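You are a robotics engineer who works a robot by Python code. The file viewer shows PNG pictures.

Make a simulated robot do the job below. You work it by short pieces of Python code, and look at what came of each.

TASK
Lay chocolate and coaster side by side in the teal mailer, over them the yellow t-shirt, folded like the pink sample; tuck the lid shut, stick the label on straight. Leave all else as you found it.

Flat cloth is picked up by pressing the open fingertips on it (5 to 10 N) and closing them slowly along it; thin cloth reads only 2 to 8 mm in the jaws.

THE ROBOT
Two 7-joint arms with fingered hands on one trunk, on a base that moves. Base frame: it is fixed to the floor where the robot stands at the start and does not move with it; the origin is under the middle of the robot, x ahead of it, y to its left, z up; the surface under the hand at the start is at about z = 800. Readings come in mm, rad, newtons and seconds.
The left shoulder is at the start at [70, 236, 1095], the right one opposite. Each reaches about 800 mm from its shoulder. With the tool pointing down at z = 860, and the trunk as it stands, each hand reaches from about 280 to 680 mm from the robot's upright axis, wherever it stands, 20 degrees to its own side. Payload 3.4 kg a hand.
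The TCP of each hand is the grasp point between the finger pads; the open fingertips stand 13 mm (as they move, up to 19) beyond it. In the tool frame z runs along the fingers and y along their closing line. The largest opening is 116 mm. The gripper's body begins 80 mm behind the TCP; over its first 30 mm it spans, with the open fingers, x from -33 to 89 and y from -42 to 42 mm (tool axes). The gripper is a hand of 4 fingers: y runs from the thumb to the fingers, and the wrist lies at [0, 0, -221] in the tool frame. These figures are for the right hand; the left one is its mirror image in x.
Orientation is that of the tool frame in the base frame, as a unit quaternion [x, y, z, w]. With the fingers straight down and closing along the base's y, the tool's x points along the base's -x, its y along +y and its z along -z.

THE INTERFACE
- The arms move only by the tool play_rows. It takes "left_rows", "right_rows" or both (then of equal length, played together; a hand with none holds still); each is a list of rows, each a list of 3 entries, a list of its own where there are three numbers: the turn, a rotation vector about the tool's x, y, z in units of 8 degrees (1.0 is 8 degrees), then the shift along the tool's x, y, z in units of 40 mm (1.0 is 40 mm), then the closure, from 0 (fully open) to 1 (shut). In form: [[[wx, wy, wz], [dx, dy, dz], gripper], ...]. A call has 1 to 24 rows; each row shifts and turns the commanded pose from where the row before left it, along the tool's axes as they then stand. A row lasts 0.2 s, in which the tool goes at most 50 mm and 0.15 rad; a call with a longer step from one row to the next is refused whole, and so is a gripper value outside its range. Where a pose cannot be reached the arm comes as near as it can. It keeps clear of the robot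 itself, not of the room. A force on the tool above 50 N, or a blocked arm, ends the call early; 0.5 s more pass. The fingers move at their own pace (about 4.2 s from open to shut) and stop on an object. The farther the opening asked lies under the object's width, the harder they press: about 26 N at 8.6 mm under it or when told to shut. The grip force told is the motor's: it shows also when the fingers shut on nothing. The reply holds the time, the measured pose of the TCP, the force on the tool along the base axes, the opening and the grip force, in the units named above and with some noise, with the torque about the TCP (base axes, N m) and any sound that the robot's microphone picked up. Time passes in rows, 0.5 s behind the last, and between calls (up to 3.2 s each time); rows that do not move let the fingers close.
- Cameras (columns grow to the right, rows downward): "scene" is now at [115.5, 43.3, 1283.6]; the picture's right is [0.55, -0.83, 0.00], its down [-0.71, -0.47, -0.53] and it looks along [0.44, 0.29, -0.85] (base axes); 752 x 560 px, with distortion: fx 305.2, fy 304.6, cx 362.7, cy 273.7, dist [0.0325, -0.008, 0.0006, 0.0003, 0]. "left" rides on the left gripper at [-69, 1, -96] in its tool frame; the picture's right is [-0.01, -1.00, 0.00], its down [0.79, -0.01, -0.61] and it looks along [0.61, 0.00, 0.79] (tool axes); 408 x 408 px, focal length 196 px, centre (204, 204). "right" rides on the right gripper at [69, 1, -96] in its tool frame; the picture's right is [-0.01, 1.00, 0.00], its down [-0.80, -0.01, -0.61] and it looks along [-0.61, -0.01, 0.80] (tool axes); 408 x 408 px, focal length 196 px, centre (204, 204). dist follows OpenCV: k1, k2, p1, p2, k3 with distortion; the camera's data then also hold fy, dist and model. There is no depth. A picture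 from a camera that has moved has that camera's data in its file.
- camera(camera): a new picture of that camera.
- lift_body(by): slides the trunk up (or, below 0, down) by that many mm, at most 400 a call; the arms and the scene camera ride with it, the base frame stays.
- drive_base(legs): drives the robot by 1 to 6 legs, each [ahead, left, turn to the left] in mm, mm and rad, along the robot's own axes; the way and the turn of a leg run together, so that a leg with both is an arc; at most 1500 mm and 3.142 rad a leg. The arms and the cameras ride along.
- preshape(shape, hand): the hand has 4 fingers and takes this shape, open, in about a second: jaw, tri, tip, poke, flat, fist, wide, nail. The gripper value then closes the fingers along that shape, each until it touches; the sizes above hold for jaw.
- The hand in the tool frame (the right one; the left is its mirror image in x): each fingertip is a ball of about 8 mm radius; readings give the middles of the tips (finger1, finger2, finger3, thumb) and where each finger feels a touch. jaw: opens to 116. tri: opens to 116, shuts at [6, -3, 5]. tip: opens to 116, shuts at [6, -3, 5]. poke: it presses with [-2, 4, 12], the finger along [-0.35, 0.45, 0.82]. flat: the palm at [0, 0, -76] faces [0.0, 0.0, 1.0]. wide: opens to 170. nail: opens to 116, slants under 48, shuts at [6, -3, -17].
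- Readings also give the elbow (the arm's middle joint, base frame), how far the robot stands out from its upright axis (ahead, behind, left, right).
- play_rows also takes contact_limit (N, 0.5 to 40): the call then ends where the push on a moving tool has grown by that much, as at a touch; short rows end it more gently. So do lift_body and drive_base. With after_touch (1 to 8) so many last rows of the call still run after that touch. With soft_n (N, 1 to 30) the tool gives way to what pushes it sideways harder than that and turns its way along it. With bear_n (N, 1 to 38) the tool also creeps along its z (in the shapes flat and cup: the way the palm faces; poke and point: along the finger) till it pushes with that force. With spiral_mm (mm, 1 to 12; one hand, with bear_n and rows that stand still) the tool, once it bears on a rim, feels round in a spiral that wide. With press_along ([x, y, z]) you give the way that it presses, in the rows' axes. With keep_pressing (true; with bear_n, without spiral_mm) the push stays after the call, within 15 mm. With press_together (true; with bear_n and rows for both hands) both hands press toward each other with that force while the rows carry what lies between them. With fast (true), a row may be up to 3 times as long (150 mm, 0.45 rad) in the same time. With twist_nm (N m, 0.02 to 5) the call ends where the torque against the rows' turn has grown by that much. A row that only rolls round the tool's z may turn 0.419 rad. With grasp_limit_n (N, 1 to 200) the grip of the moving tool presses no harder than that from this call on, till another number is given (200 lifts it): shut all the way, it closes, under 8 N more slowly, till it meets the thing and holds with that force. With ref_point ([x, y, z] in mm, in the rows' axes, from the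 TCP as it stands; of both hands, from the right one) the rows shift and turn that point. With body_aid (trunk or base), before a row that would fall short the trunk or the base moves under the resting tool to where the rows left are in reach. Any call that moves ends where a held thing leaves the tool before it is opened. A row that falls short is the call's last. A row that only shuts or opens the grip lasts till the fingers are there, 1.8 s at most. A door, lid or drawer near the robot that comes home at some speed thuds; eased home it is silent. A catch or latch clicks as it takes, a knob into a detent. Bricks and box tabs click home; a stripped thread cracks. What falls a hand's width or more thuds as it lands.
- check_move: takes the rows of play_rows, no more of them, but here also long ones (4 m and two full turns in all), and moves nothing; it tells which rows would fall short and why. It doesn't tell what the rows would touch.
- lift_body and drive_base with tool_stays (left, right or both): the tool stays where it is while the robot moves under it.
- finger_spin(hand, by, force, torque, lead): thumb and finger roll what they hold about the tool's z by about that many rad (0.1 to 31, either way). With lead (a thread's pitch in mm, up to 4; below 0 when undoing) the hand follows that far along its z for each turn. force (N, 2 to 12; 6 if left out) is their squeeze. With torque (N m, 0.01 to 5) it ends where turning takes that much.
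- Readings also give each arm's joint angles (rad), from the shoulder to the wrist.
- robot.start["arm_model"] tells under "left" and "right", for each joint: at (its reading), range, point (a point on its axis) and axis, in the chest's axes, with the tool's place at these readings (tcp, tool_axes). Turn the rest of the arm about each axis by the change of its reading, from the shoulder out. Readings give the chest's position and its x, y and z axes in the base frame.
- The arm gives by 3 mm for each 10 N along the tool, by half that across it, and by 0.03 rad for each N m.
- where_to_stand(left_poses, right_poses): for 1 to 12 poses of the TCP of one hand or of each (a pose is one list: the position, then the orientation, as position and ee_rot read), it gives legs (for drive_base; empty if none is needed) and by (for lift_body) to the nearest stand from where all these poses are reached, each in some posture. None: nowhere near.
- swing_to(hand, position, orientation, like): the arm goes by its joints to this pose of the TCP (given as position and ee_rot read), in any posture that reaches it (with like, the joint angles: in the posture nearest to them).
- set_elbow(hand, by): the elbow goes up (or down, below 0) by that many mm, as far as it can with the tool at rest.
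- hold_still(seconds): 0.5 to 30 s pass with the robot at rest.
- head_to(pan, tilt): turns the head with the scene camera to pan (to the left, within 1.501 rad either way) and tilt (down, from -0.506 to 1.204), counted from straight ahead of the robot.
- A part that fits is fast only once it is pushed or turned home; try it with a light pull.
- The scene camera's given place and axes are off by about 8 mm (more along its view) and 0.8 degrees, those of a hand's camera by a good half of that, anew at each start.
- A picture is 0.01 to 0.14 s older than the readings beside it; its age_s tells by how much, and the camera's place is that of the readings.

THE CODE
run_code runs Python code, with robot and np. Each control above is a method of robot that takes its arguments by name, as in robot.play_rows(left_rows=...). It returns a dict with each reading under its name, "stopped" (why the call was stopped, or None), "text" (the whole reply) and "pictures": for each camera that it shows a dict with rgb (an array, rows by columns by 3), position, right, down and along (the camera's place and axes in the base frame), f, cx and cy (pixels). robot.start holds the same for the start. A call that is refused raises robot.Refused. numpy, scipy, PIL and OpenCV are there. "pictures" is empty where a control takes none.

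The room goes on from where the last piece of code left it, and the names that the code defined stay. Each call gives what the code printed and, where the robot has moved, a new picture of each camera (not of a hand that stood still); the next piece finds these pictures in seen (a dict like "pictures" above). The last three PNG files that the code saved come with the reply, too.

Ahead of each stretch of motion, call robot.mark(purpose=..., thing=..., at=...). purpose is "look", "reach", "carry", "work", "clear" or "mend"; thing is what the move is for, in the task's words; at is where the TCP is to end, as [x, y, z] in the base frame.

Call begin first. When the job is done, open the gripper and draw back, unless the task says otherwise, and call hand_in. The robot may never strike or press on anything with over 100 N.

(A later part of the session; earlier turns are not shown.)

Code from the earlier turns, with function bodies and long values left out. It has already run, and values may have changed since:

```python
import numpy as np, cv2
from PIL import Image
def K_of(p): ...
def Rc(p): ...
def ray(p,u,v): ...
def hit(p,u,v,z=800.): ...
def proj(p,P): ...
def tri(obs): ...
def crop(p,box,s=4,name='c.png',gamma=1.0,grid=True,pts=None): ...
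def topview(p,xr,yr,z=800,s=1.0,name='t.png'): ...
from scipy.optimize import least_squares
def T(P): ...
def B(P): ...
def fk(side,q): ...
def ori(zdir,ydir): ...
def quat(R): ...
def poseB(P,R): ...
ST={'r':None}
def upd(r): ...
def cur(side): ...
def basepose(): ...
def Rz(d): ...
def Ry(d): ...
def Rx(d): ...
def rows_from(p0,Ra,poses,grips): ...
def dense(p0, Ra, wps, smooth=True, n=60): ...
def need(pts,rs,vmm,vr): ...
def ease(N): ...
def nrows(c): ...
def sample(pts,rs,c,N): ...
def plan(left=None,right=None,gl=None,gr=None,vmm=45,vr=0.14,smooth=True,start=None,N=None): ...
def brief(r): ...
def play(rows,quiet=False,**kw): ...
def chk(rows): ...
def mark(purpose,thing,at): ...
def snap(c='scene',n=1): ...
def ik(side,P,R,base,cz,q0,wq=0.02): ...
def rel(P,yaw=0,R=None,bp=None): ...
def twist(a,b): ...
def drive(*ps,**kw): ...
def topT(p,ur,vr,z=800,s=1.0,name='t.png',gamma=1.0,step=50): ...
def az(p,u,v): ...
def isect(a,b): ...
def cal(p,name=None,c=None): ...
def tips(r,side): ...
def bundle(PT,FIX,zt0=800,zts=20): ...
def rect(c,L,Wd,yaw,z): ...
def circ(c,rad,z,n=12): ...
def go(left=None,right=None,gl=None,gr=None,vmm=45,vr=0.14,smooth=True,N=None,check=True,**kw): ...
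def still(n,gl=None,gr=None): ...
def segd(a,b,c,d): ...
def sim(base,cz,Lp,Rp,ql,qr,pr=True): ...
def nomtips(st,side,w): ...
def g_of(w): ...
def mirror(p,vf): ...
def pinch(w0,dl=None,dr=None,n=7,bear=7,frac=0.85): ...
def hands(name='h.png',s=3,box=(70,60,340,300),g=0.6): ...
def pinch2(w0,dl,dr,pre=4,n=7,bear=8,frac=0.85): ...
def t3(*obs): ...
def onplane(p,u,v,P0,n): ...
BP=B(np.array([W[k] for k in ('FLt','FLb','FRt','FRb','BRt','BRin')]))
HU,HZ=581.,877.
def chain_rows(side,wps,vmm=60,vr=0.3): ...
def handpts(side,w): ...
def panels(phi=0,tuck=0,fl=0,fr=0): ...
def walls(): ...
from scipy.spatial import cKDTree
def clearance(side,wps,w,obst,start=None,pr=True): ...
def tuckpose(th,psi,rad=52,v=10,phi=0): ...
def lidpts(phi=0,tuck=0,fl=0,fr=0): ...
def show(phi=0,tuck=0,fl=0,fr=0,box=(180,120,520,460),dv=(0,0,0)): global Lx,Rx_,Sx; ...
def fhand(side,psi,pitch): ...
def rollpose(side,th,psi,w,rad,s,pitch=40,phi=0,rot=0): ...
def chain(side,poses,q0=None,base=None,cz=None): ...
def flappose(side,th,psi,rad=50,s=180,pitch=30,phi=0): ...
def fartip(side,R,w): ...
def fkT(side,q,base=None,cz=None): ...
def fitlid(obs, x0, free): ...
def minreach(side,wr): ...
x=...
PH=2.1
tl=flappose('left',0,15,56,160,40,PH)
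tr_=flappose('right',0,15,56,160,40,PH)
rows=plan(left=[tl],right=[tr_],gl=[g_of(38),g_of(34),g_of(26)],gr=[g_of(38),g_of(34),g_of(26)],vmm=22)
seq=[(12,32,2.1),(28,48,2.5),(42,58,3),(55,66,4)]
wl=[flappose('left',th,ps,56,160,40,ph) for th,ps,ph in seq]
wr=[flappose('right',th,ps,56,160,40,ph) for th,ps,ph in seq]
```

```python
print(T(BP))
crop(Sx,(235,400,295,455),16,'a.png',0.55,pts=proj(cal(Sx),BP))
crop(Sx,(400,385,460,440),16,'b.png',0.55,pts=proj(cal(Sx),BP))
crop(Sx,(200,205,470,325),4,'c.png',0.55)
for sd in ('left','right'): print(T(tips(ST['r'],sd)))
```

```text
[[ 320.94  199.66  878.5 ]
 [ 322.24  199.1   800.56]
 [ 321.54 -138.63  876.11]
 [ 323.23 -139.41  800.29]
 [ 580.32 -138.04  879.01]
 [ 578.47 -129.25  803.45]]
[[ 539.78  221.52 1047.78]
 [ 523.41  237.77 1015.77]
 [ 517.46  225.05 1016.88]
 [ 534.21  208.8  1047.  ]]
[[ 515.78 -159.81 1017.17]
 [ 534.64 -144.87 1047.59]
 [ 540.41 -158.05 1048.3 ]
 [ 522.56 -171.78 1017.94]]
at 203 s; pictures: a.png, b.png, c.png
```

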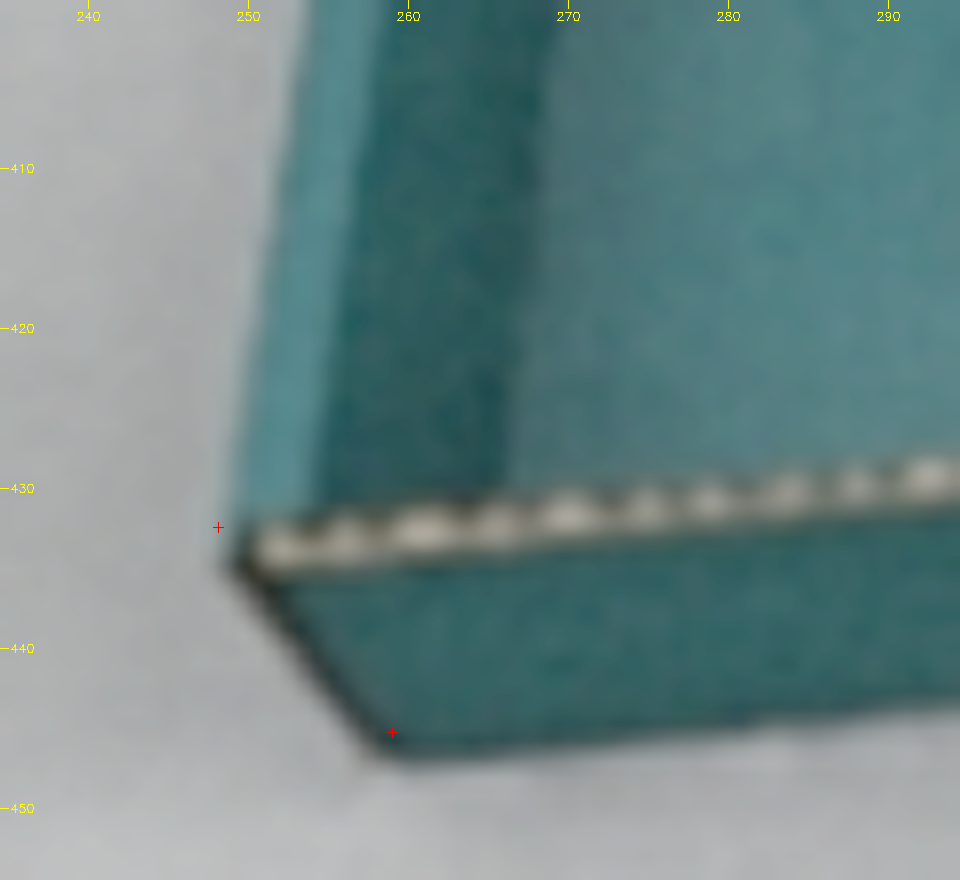

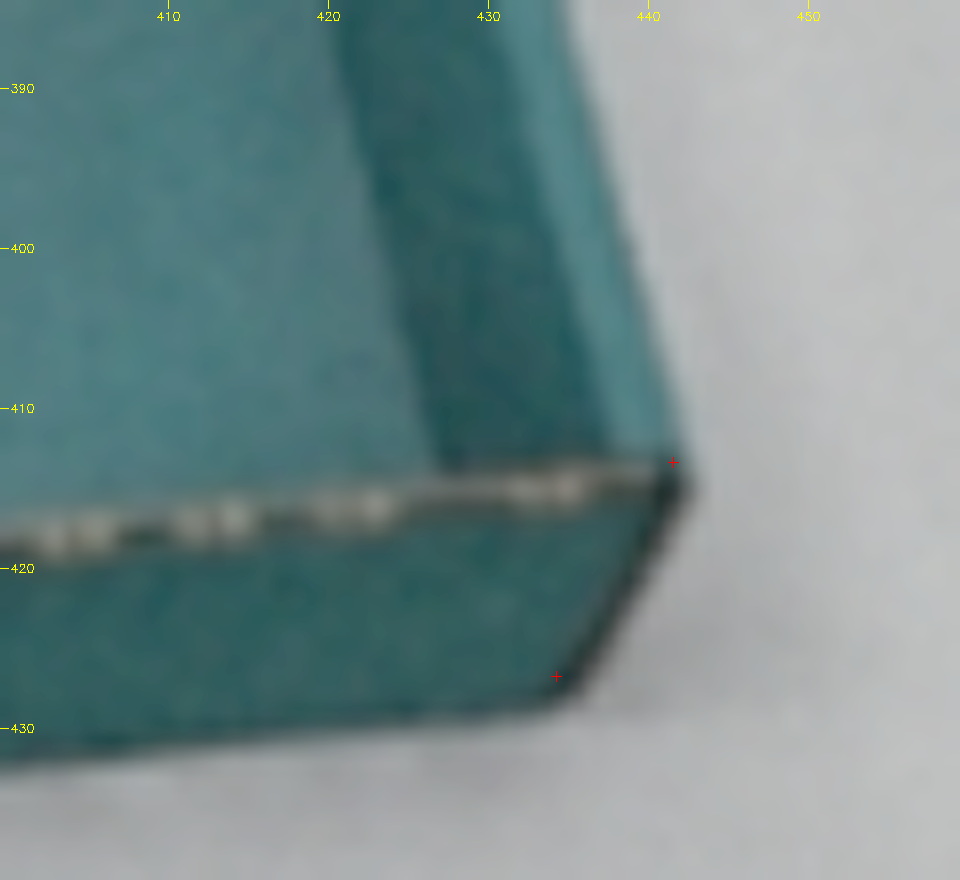

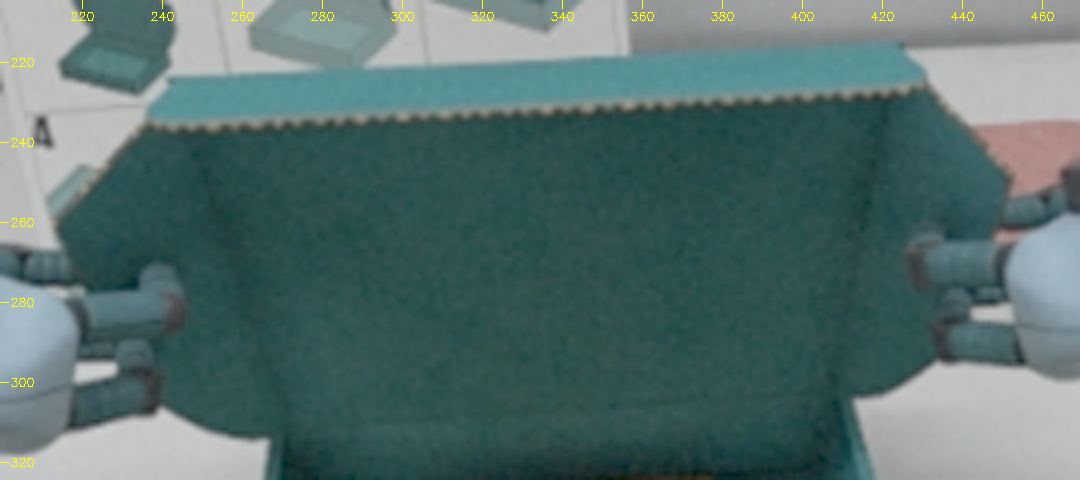

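```python
HU=579.5
BP=BP+B([-3.5,-1,0])
def rollpose(side,th,psi,w,rad,s,pitch=40,phi=0,rot=0,off=8.0):
    m=1 if side=='left' else -1; vc=189.5 if m==1 else -127.5; t=np.radians(th)
    ew=np.array([-np.sin(t),m*np.cos(t),0]); n=np.array([np.cos(t),m*np.sin(t),0])
    C=Ry(-phi)@(rad*ew+off*n+[0,0,s])+[HU,vc,HZ]; R=Ry(-rot)@fhand(side,psi,pitch)
    return C-R@fartip(side,R,w),R
for sd in ('left','right'): print(cur(sd)[0],rollpose(sd,55,66,0,42,171,40,2.7,4)[0])
def rows_seq(d,gs):
    return {sd+'_rows':rows_from(*cur(sd),d[sd],gs[sd] if isinstance(gs,dict) else gs) for sd in d}
tab=[(59,66,0,42,2.8),(65,67,0,42,3),(71,67,0,42,3.3),(77,67,0,42,3.6),(82,66,3,41.5,4),(85,65,8,41,4.3),(87,63,13,40.5,4.6),(89,61,18,40,5),(90,59,23,39.5,5.3),(91,56,28,39,5.6),(92,53,33,38.5,6),(92,50,38,38,6.3),(92,48,42,37.5,6.5)]
d={sd:[rollpose(sd,th,ps,w,rad,171,40,ph,4) for th,ps,w,rad,ph in tab] for sd in ('left','right')}
gs=[1.,1.,1.,1.]+[g_of(42)]*9
rows=rows_seq(d,gs); c=chk(rows)
for sd in d: chain(sd,d[sd][::4])
```

```text
[ 525.78  223.92 1034.  ] [ 524.59  219.36 1033.84]
[ 525.96 -160.91 1034.6 ] [ 524.59 -157.36 1033.84]
13 rows: every row is in reach
left fingertips at the last pose, as now bent (base frame): [[414.0, 339.0, 1042.0], [398.0, 355.0, 1011.0], [392.0, 343.0, 1011.0], [409.0, 326.0, 1041.0]]
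right fingertips at the last pose, as now bent (base frame): [[497.0, 46.0, 1011.0], [502.0, 70.0, 1041.0], [514.0, 63.0, 1042.0], [509.0, 42.0, 1012.0]]
left [ 522.  217. 1034.] [ 1.64  1.21 -1.93  2.21 -2.56  0.67 -0.49] 0.0 0.0 elb [ 178.  520. 1243.]
left [ 510.  201. 1032.] [ 1.62  1.18 -1.92  2.26 -2.62  0.73 -0.42] 0.0 0.0 elb [ 184.  516. 1241.]
left [ 501.  189. 1031.] [ 1.65  1.2  -1.95  2.25 -2.55  0.62 -0.56] 0.0 0.0 elb [ 180.  518. 1244.]
left [ 492.  185. 1029.] [ 1.76  1.23 -2.06  2.21 -2.26  0.43 -0.95] 0.0 0.0 elb [ 170.  523. 1253.]
right [ 522. -155. 1034.] [ 1.73  1.26 -2.02  2.22 -2.55  0.64  2.64] 0.0 0.0 elb [ 171. -451. 1248.]
right [ 510. -139. 1032.] [ 1.71  1.23 -2.01  2.27 -2.62  0.69  2.71] 0.0 0.0 elb [ 177. -448. 1246.]
right [ 501. -127. 1031.] [ 1.74  1.25 -2.04  2.26 -2.53  0.59  2.56] 0.0 0.0 elb [ 173. -450. 1248.]
right [ 492. -123. 1029.] [ 1.85  1.28 -2.16  2.22 -2.21  0.41  2.14] 0.0 0.0 elb [ 164. -454. 1256.]
at 203 s; pictures: scene
```

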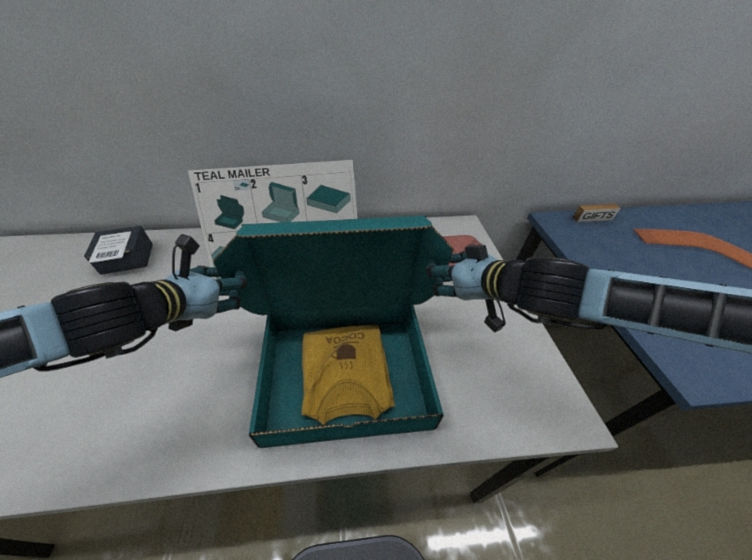

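```python
def tuckpts(phi,tuck):
    t=np.radians(tuck); P=[]
    for w in np.linspace(0,71,25):
        cut=0 if w<53 else 18-np.sqrt(18**2-(w-53)**2)
        for v in np.linspace(-123+cut,183-cut,80): P.append([-w*np.sin(t),v,256+w*np.cos(t)])
    return np.array(P)@Ry(-phi).T+[HU,0,HZ]
def clr(side,P,R,w,ob,sel=slice(None)):
    Hh=handpts(side,w)[sel]; dd=cKDTree(ob).query(Hh[:,:3]@R.T+P)[0]-Hh[:,3]; return round(dd.min()),int(dd.argmin())
for (th,ps,w,rad,ph),a,b in zip(tab,d['left'],d['right']):
    tp=tuckpts(ph,65.5); pa=panels(ph,65.5,th,th)
    print(th,ps,clr('left',*a,w,tp),clr('right',*b,w,tp),clr('left',*a,w,pa,slice(32,None)),clr('right',*b,w,pa,slice(32,None)))
```

```text
59 66 (35, 39) (62, 42) (29, 7) (34, 0)
65 67 (32, 39) (60, 42) (26, 7) (35, 0)
71 67 (30, 39) (59, 42) (24, 7) (35, 1)
77 67 (28, 39) (57, 42) (21, 7) (36, 1)
82 66 (25, 39) (55, 42) (18, 7) (36, 1)
85 65 (22, 39) (53, 42) (15, 7) (37, 1)
87 63 (21, 39) (52, 42) (14, 7) (37, 1)
89 61 (19, 39) (51, 42) (12, 7) (38, 1)
90 59 (19, 39) (51, 42) (12, 7) (39, 1)
91 56 (19, 39) (51, 42) (12, 7) (40, 1)
92 53 (19, 39) (51, 42) (11, 7) (41, 1)
92 50 (19, 39) (51, 42) (12, 7) (42, 1)
92 48 (19, 39) (51, 42) (12, 7) (43, 1)
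at 203 s; pictures: none, as the robot has not moved
```

```python
mark('work','dust flaps of the lid',d['left'][-1][0])
play(rows,contact_limit=22)
show(6.5,65.5,92,92)
for sd in ('left','right'): print(np.array(ST['r'][sd+'_fingertips']),T(tips(ST['r'],sd)))
```

```text
t 206.3 stopped None base [-9.38 38.08  0.01] chest z 1243.0
  left [ 492.78  185.15 1029.2 ] z [ 0.61 -0.52 -0.6 ] y [0.67 0.74 0.04] F [-2.6  6.9  2.4] w 41.5 gf 0.1 q [1.761, 1.243, -2.065, 2.231, -2.29, 0.438, -0.922] elb [ 171.  526. 1251.]
  right [ 492.06 -124.14 1029.2 ] z [ 0.62  0.51 -0.6 ] y [-0.66  0.75 -0.04] F [ 0.64 -4.7   0.8 ] w 43.0 gf 0.1 q [1.819, 1.311, -2.124, 2.239, -2.215, 0.415, 2.124] elb [ 158. -455. 1252.]
   > left_touch: [[-20.4, 22.7, 8.5], -, -, -]
   > right_touch: [-, -, [-21.1, -29.0, 8.0], -]
   > left joints allow a turn about the tool's z of: [2.443, -4.189]
   > right joints allow a turn about the tool's z of: [1.047, -5.411]
[[-18.8  27.3   5. ]
 [ 19.3  29.2   4.7]
 [ 18.7 -29.3   4.6]
 [-19.1 -29.4   4.4]] [[ 521.99  194.92 1042.43]
 [ 506.98  212.62 1012.15]
 [ 468.17  168.89 1010.24]
 [ 483.94  152.92 1040.66]]
[[ 18.3  28.1   3.2]
 [-18.8  28.7   4.9]
 [-18.7 -33.3   5.5]
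 [ 19.  -29.4   5.3]] [[ 467.62 -109.27 1011.42]
 [ 483.99  -92.25 1040.09]
 [ 525.49 -138.26 1042.32]
 [ 506.79 -151.41 1012.09]]
at 207 s; pictures: scene, right, left, a.png, h.png
```

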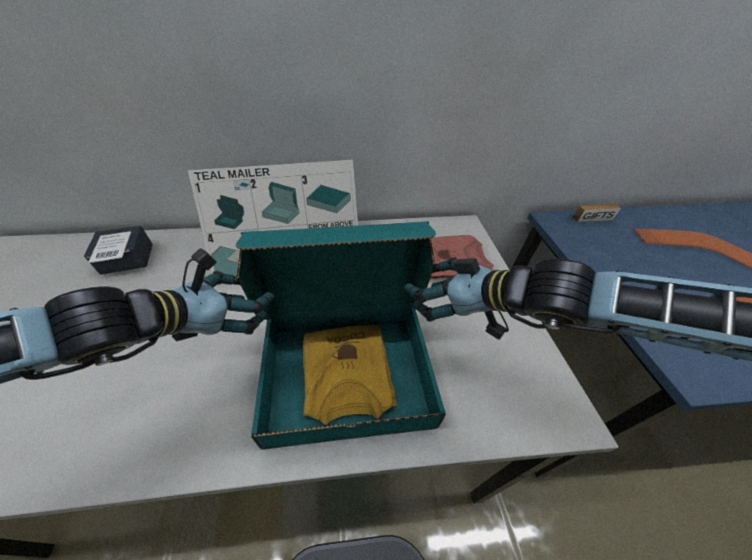

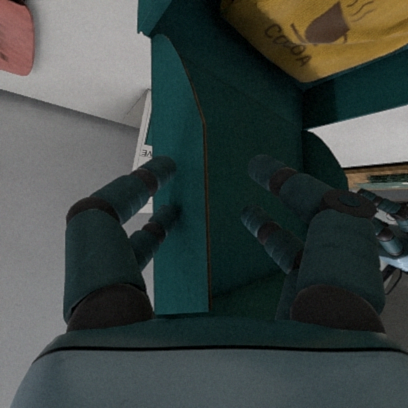

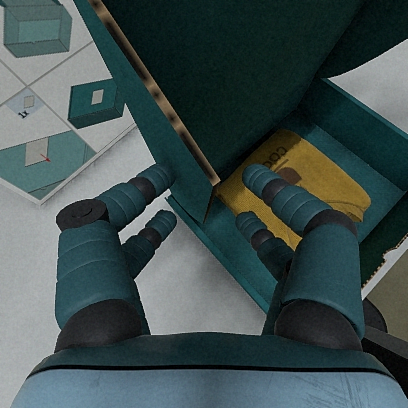

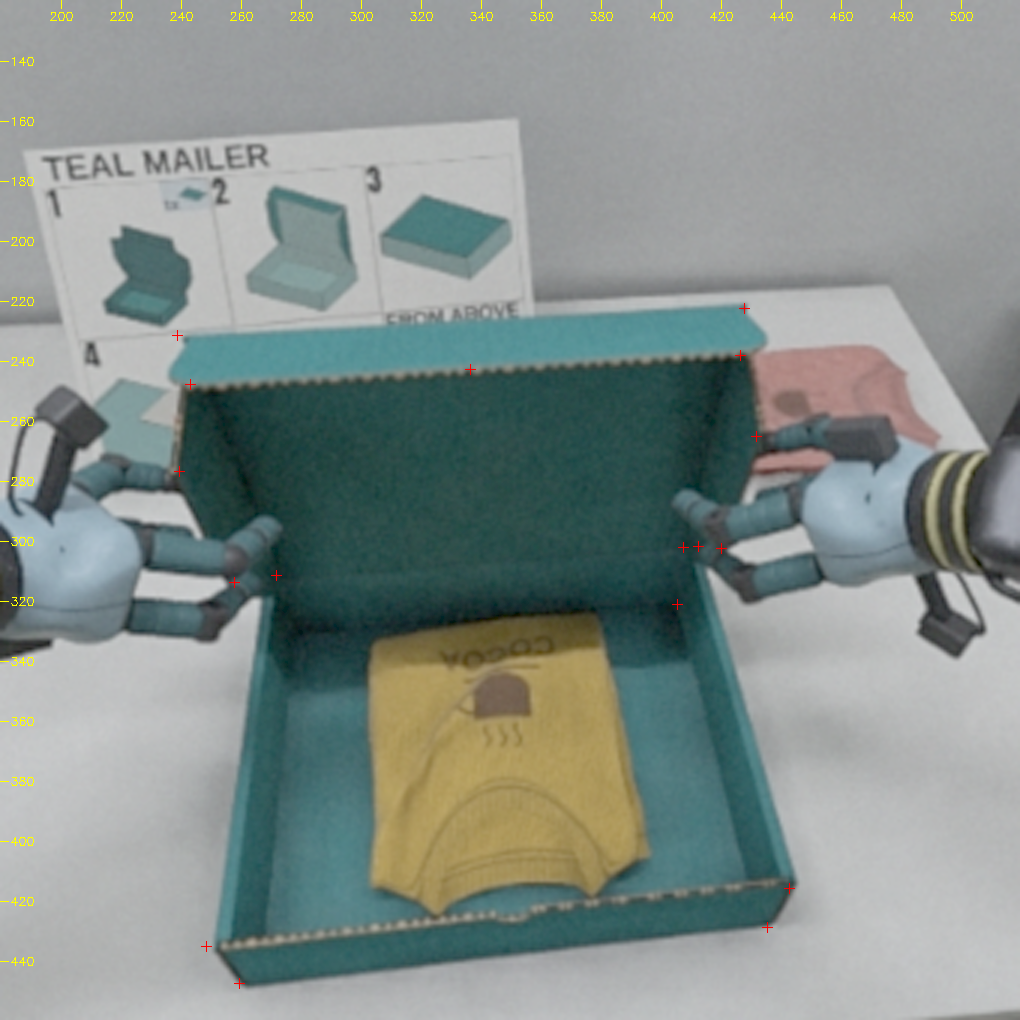

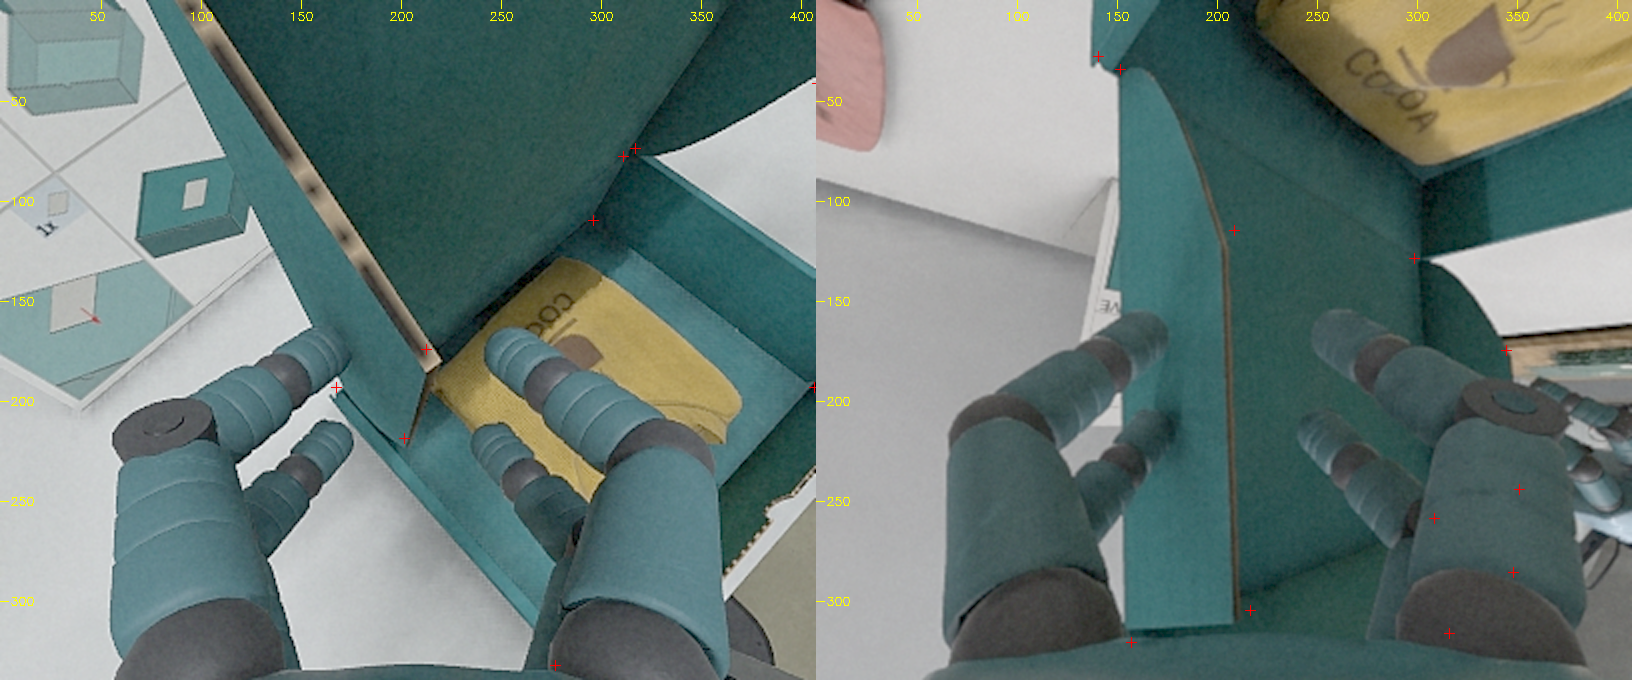

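```python
HU=583.; BP=BP-B([-3.5,-1,0]); BP0=T(BP)
BOX=np.array([-3.5,-3,0.9]); C0=np.array([452,31,0.])
def bx(P,b=None):
    b=BOX if b is None else b
    return (np.array(P,float)-C0)@Rz(b[2]).T+C0+[b[0],b[1],0]
def ibx(P,b=None):
    b=BOX if b is None else b
    return (np.array(P,float)-C0-[b[0],b[1],0])@Rz(b[2])+C0
def bpose(pr): return bx(pr[0]),Rz(BOX[2])@pr[1]
def model(phi,tuck,fl,fr,b=None): return B(bx(np.vstack([T(lidpts(phi,tuck,fl,fr)),BP0]),b))
# indices: 0,1 lid top corners L,R; 2,3 hinge L,R; 4,5,6 tuck edge; 7,8 left flap; 9,10 right flap; 11 FL top,12 FL bottom,13 FR top,14 FR bottom,15 BR top,16 BR floor
def show(phi=0,tuck=0,fl=0,fr=0,box=(180,190,500,470),new=True):
    global Sx,Lx,Rx_
    if new: Sx=snap('scene',3); Lx=snap('left',2); Rx_=snap('right',2)
    pp=model(phi,tuck,fl,fr)
    crop(Sx,box,4,'a.png',0.55,pts=proj(cal(Sx),pp))
    a=crop(Lx,(0,0,408,340),2,'h.png',0.55,pts=proj(cal(Lx),pp)); b=crop(Rx_,(0,0,408,340),2,'h.png',0.55,pts=proj(cal(Rx_),pp)); Image.fromarray(np.hstack([a,b])).save('h.png')
def fitall(obs,x0,free,setbox=True):
    global BOX
    def f(x):
        a=dict(x0); a.update(zip(free,x[3:])); L=model(b=x[:3],**a)
        return np.concatenate([(proj(cal(p),L[i])[0]-[u,v])*(1 if p['name']=='scene' else 0.4) for p,i,u,v in obs])
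    s=least_squares(f,list(BOX)+[x0[k] for k in free]); print('box',s.x[:3].round(1),dict(zip(free,s.x[3:].round(1).tolist())),s.fun.round(1))
    if setbox: BOX=s.x[:3]
    a=dict(x0); a.update(zip(free,s.x[3:])); return a
crop(Sx,(235,400,295,455),10,'a.png',0.55)
crop(Sx,(400,385,460,440),10,'b.png',0.55)
crop(Sx,(225,210,445,300),6,'c.png',0.55)
```

```text
at 207 s; pictures: a.png, b.png, c.png
```

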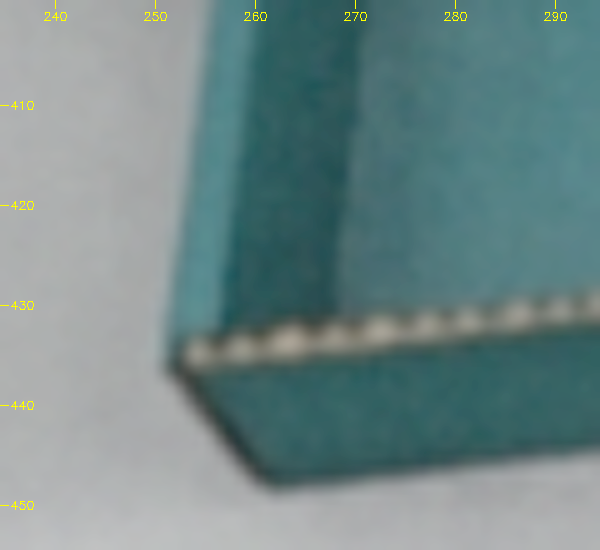

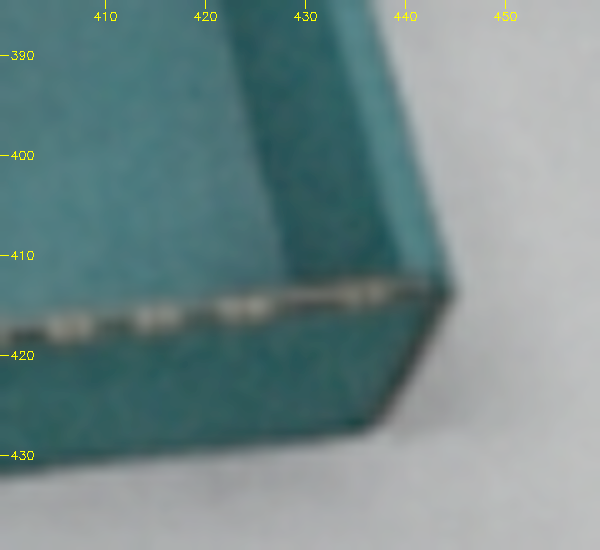

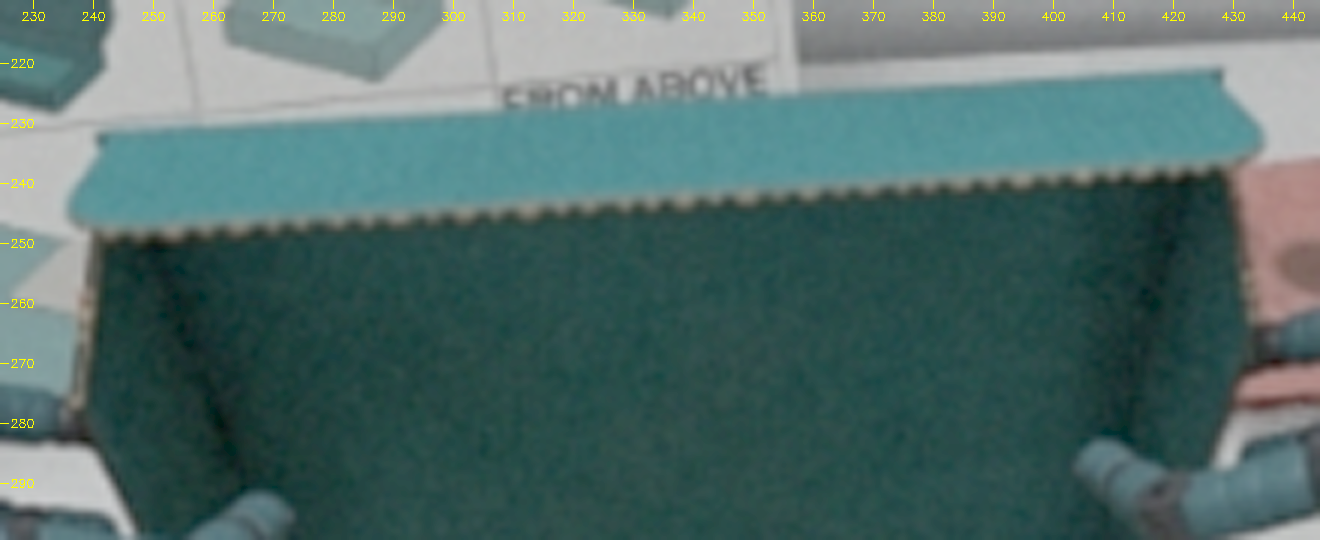

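```python
A=fitall([(Sx,11,251,436),(Sx,12,261,448),(Sx,13,444.7,413.7),(Sx,14,437,427),(Sx,0,240.3,231.7),(Sx,1,428.3,221.2),(Sx,8,237.7,277),(Sx,10,433.3,264),(Sx,5,337,242.6),(Lx,8,216,181),(Lx,7,203,222),(Rx_,10,209,309),(Rx_,9,204,121),(Rx_,3,151,34)],dict(phi=6.5,tuck=65.5,fl=90,fr=90),['phi','tuck','fl','fr'])
show(**A,new=False)
def tipin(side,A):
    m=1 if side=='left' else -1; vc=189.5 if m==1 else -127.5; t=np.radians(A['fl' if m==1 else 'fr'])
    ew=np.array([-np.sin(t),m*np.cos(t),0]); n=np.array([np.cos(t),m*np.sin(t),0])
    Q=(ibx(T(tips(ST['r'],side)))-[HU-1,vc,HZ])@Ry(-A['phi'])
    return np.stack([Q@ew,Q@n,Q[:,2]],1)
for sd in ('left','right'): print(sd,tipin(sd,A))
```

```text
box [-3.7 -3.1  0.9] {'phi': 6.3, 'tuck': 66.0, 'fl': 88.9, 'fr': 91.8} [-0.4  0.4  0.3  0.9 -0.1  0.3  0.   0.3 -0.8  0.3 -0.1 -0.   0.7  0.3 -0.3 -0.4  1.  -0.1 -0.7 -0.3 -0.3 -0.2  0.3 -1.6 -0.4 -2.3 -0.5  0.4]
left [[ 35.42   6.76 170.32]
 [ 53.71  24.35 141.83]
 [ 92.34 -19.52 144.26]
 [ 73.28 -35.38 172.79]]
right [[ 97.94 -18.04 145.96]
 [ 78.8  -35.42 172.63]
 [ 36.57   9.93 170.38]
 [ 58.25  23.47 142.4 ]]
at 207 s; pictures: a.png, h.png
```

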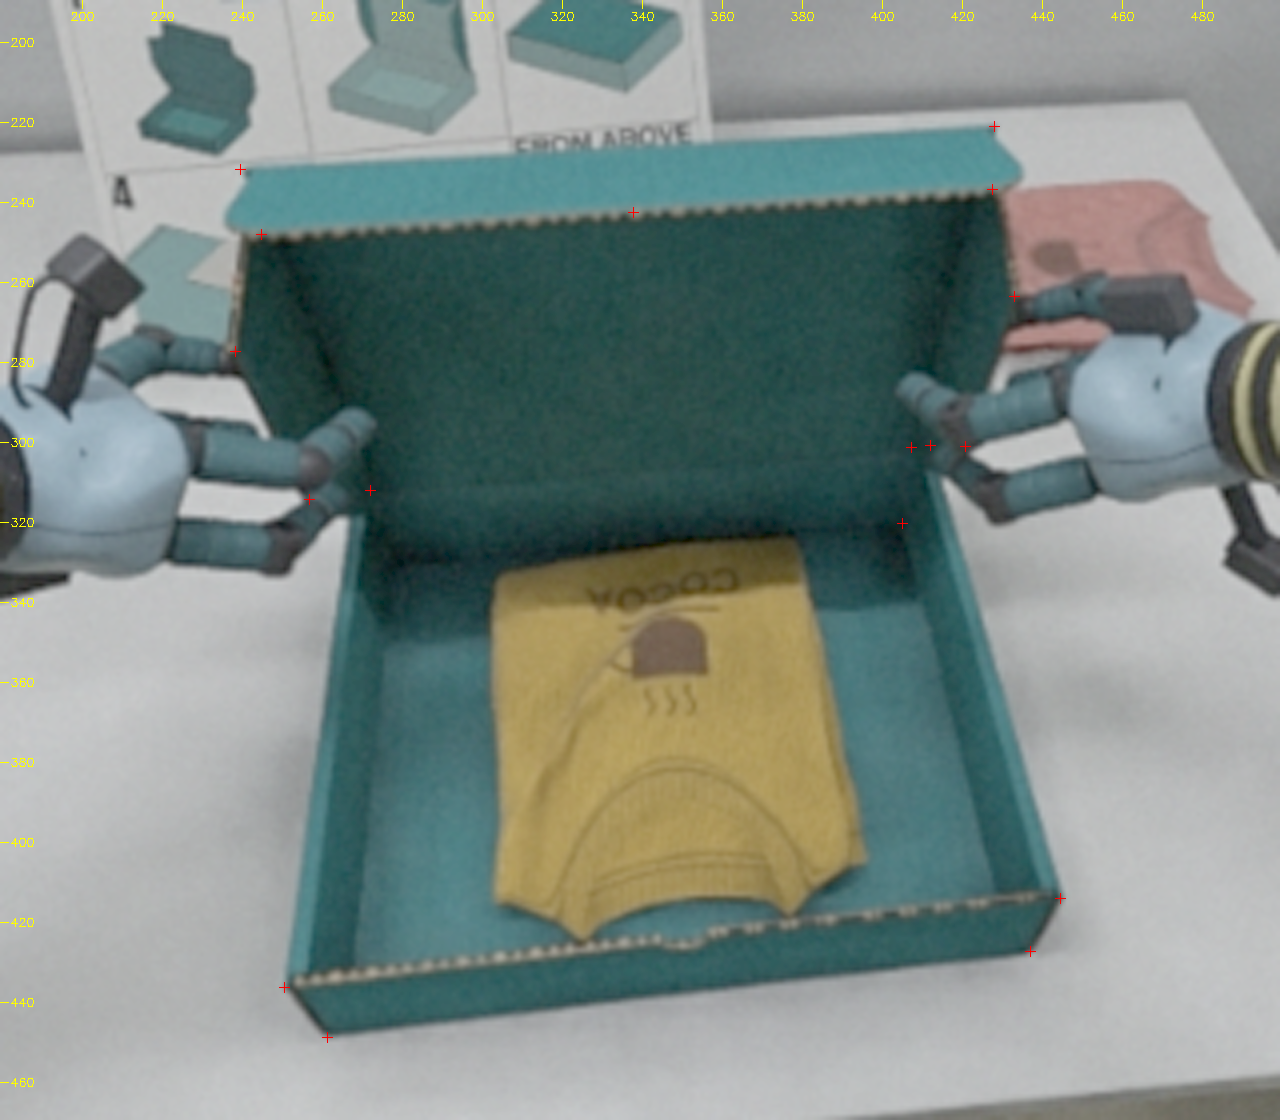

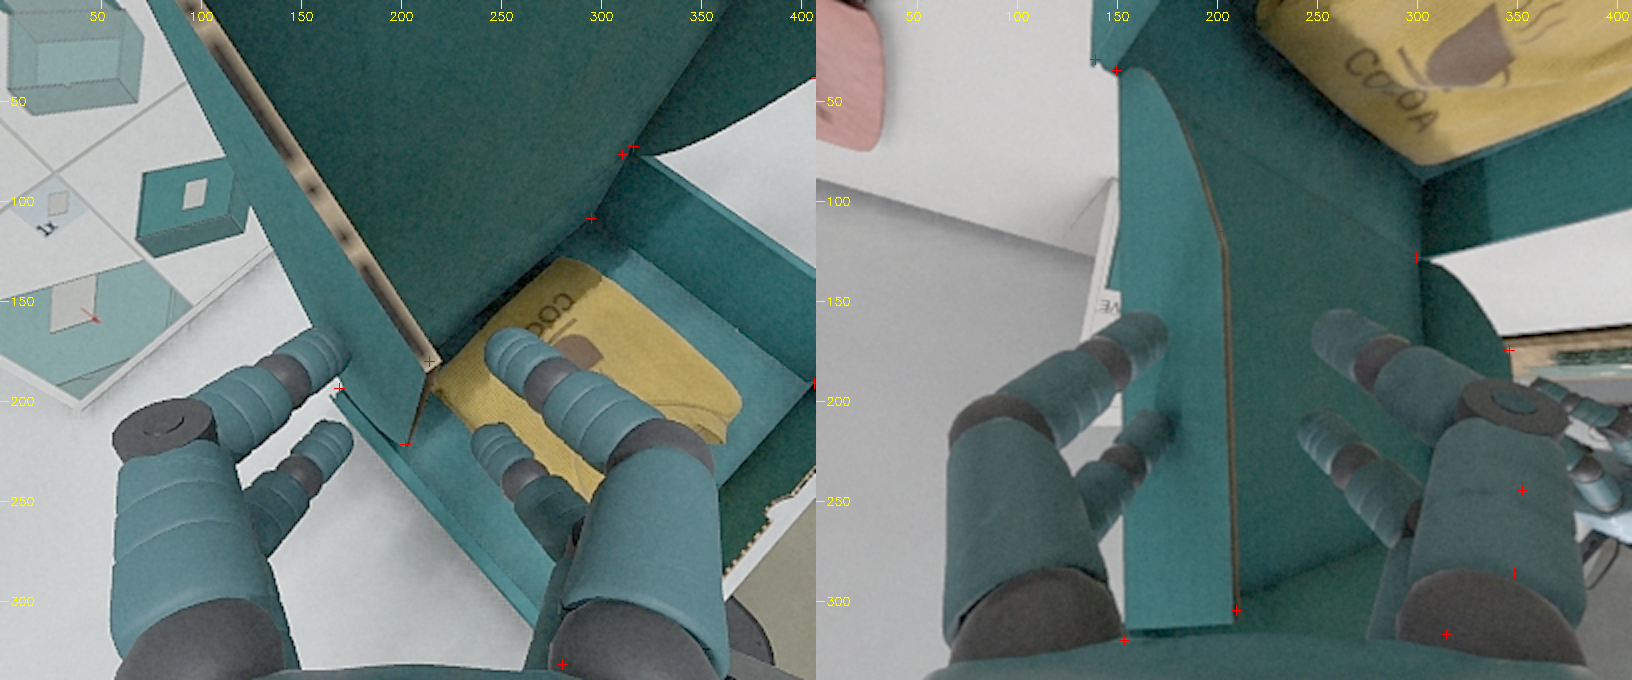

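```python
HU=582.
def rp(sd,th,ps,rad,ph,rot=0,pitch=40,w=42,s=170): return bpose(rollpose(sd,th,ps,w,rad,s,pitch,ph,rot))
for sd in ('left','right'): print(cur(sd)[0],rp(sd,90.4,48,36,6.3,4)[0])
tab=[(92,38,34.6,8,3.5,40),(94,26,33,10.5,3,40),(95,14,31.3,13.5,2,41),(96,4,30,17,1,42),(96,-3,29,22,0,43)]
wl=[rp('left',*t) for t in tab]; wr=[rp('right',*t) for t in tab]
chain('left',wl); chain('right',wr)
for t,a,b in zip(tab,wl,wr):
    pa=bx(panels(t[3],66,t[0],t[0]))
    print(t,clr('left',*a,42,pa,slice(32,None)),clr('right',*b,42,pa,slice(32,None)),clr('left',*a,42,pa,slice(24,32)))
rows=plan(left=wl,right=wr,gl=g_of(42),gr=g_of(42),vmm=10,vr=0.1); c=chk(rows)
```

```text
[ 492.78  185.15 1029.2 ] [ 490.93  183.96 1028.52]
[ 492.06 -124.14 1029.2 ] [ 495.66 -126.87 1028.52]
left [ 486.  189. 1027.] [ 1.78  1.25 -2.08  2.14 -1.74  0.37 -1.56] 0.0 0.0 elb [ 164.  526. 1254.]
left [ 479.  194. 1025.] [ 1.62  1.27 -1.89  2.02 -1.17  0.5  -2.28] 0.0 0.0 elb [ 163.  526. 1241.]
left [ 473.  201. 1023.] [ 1.56  1.22 -1.8   1.88 -0.92  0.73 -2.64] 0.0 0.0 elb [ 175.  521. 1236.]
left [ 467.  206. 1019.] [ 1.53  1.16 -1.76  1.76 -0.82  0.91 -2.83] 0.0 0.0 elb [ 189.  513. 1234.]
left [ 456.  210. 1013.] [ 1.52  1.12 -1.76  1.7  -0.79  1.03 -2.93] 0.0 0.0 elb [ 198.  508. 1232.]
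right [ 491. -132. 1027.] [ 1.74  1.32 -2.03  2.1  -1.51  0.4   1.3 ] 0.0 0.0 elb [ 156. -457. 1246.]
right [ 484. -137. 1025.] [ 1.62  1.31 -1.88  1.98 -1.04  0.56  0.7 ] 0.0 0.0 elb [ 160. -455. 1239.]
right [ 479. -144. 1023.] [ 1.57  1.25 -1.81  1.83 -0.85  0.79  0.4 ] 0.0 0.0 elb [ 175. -449. 1236.]
right [ 472. -149. 1019.] [ 1.56  1.18 -1.78  1.7  -0.78  0.98  0.23] 0.0 0.0 elb [ 192. -440. 1235.]
right [ 462. -153. 1013.] [ 1.55  1.14 -1.78  1.64 -0.76  1.09  0.14] 0.0 0.0 elb [ 201. -435. 1233.]
(92, 38, 34.6, 8, 3.5, 40) (15, 7) (44, 1) (21, 0)
(94, 26, 33, 10.5, 3, 40) (22, 7) (51, 10) (14, 0)
(95, 14, 31.3, 13.5, 2, 41) (29, 7) (57, 10) (11, 0)
(96, 4, 30, 17, 1, 42) (35, 7) (62, 10) (12, 0)
(96, -3, 29, 22, 0, 43) (38, 7) (63, 10) (13, 0)
11 rows: every row is in reach
left fingertips at the last pose, as now bent (base frame): [[388.0, 345.0, 1023.0], [383.0, 370.0, 995.0], [327.0, 352.0, 995.0], [335.0, 328.0, 1023.0]]
right fingertips at the last pose, as now bent (base frame): [[464.0, -7.0, 996.0], [454.0, 18.0, 1023.0], [507.0, 42.0, 1023.0], [517.0, 18.0, 995.0]]
at 207 s; pictures: scene
```

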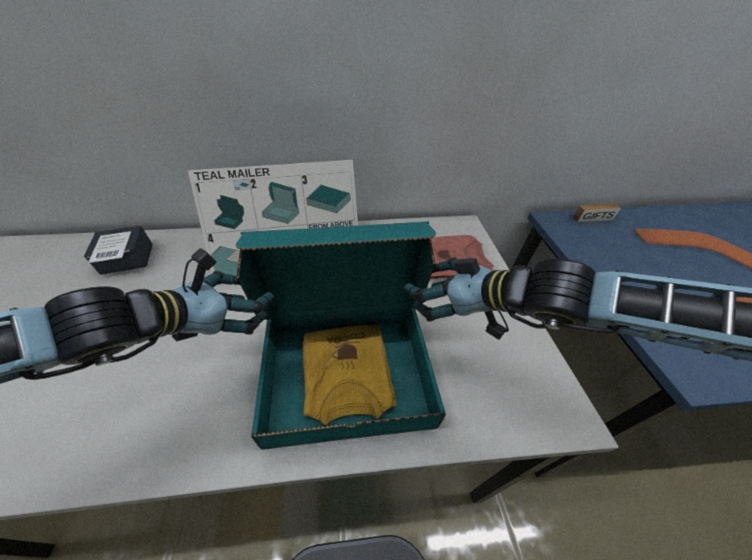

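```python
wl=[rp('left',*t,w=40) for t in tab]; wr=[rp('right',*t,w=48) for t in tab]
mark('work','lid with its dust flaps',wl[-1][0])
go(left=wl,right=wr,gl=g_of(42),gr=g_of(42),vmm=10,vr=0.1,contact_limit=15)
show(22,66,96,96)
for sd in ('left','right'): print(np.array(ST['r'][sd+'_fingertips']),tipin(sd,dict(phi=22,fl=96,fr=96)))
```

```text
11 rows: every row is in reach
left fingertips at the last pose, as now bent (base frame): [[389.0, 345.0, 1023.0], [384.0, 370.0, 995.0], [328.0, 353.0, 995.0], [336.0, 329.0, 1023.0]]
right fingertips at the last pose, as now bent (base frame): [[462.0, -8.0, 996.0], [451.0, 17.0, 1023.0], [504.0, 40.0, 1023.0], [514.0, 16.0, 995.0]]
t 210.1 stopped None base [-9.38 38.08  0.01] chest z 1242.9
  left [ 458.05  210.52 1013.4 ] z [-0.02 -0.73 -0.68] y [ 1.   -0.03  0.  ] F [-0.37  5.13  1.9 ] w 41.4 gf 0.0 q [1.593, 1.138, -1.833, 1.731, -0.777, 0.998, -2.932] elb [ 198.  512. 1239.]
  right [ 460.14 -154.37 1013.5 ] z [-0.05  0.73 -0.68] y [-1.   -0.07 -0.  ] F [-0.71 -4.32 -0.2 ] w 41.5 gf 0.1 q [1.644, 1.155, -1.894, 1.674, -0.721, 1.068, 0.112] elb [ 199. -436. 1244.]
   > left_touch: [[-23.0, 30.5, 13.6], -, -, -]
   > right_touch: [-, -, [-23.0, -29.9, 12.7], -]
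   > left joints allow a turn about the tool's z of: [0.0, -6.283]
   > right joints allow a turn about the tool's z of: [3.142, -3.142]
[[-18.8  27.3   5. ]
 [ 19.3  29.2   4.7]
 [ 18.7 -29.3   4.6]
 [-19.1 -29.4   4.4]] [[ 27.58   9.2  169.85]
 [ 32.17  35.95 143.03]
 [ 85.74  43.92 165.15]
 [ 79.37  17.48 191.41]]
[[ 18.3  28.1   3.2]
 [-19.7  29.    5.2]
 [-18.4 -27.2   4. ]
 [ 19.  -29.4   5.3]] [[ 87.08  45.03 167.36]
 [ 82.43  17.01 192.69]
 [ 30.79  10.11 171.54]
 [ 35.38  35.22 144.08]]
at 210 s; pictures: scene, right, left, a.png, h.png
```

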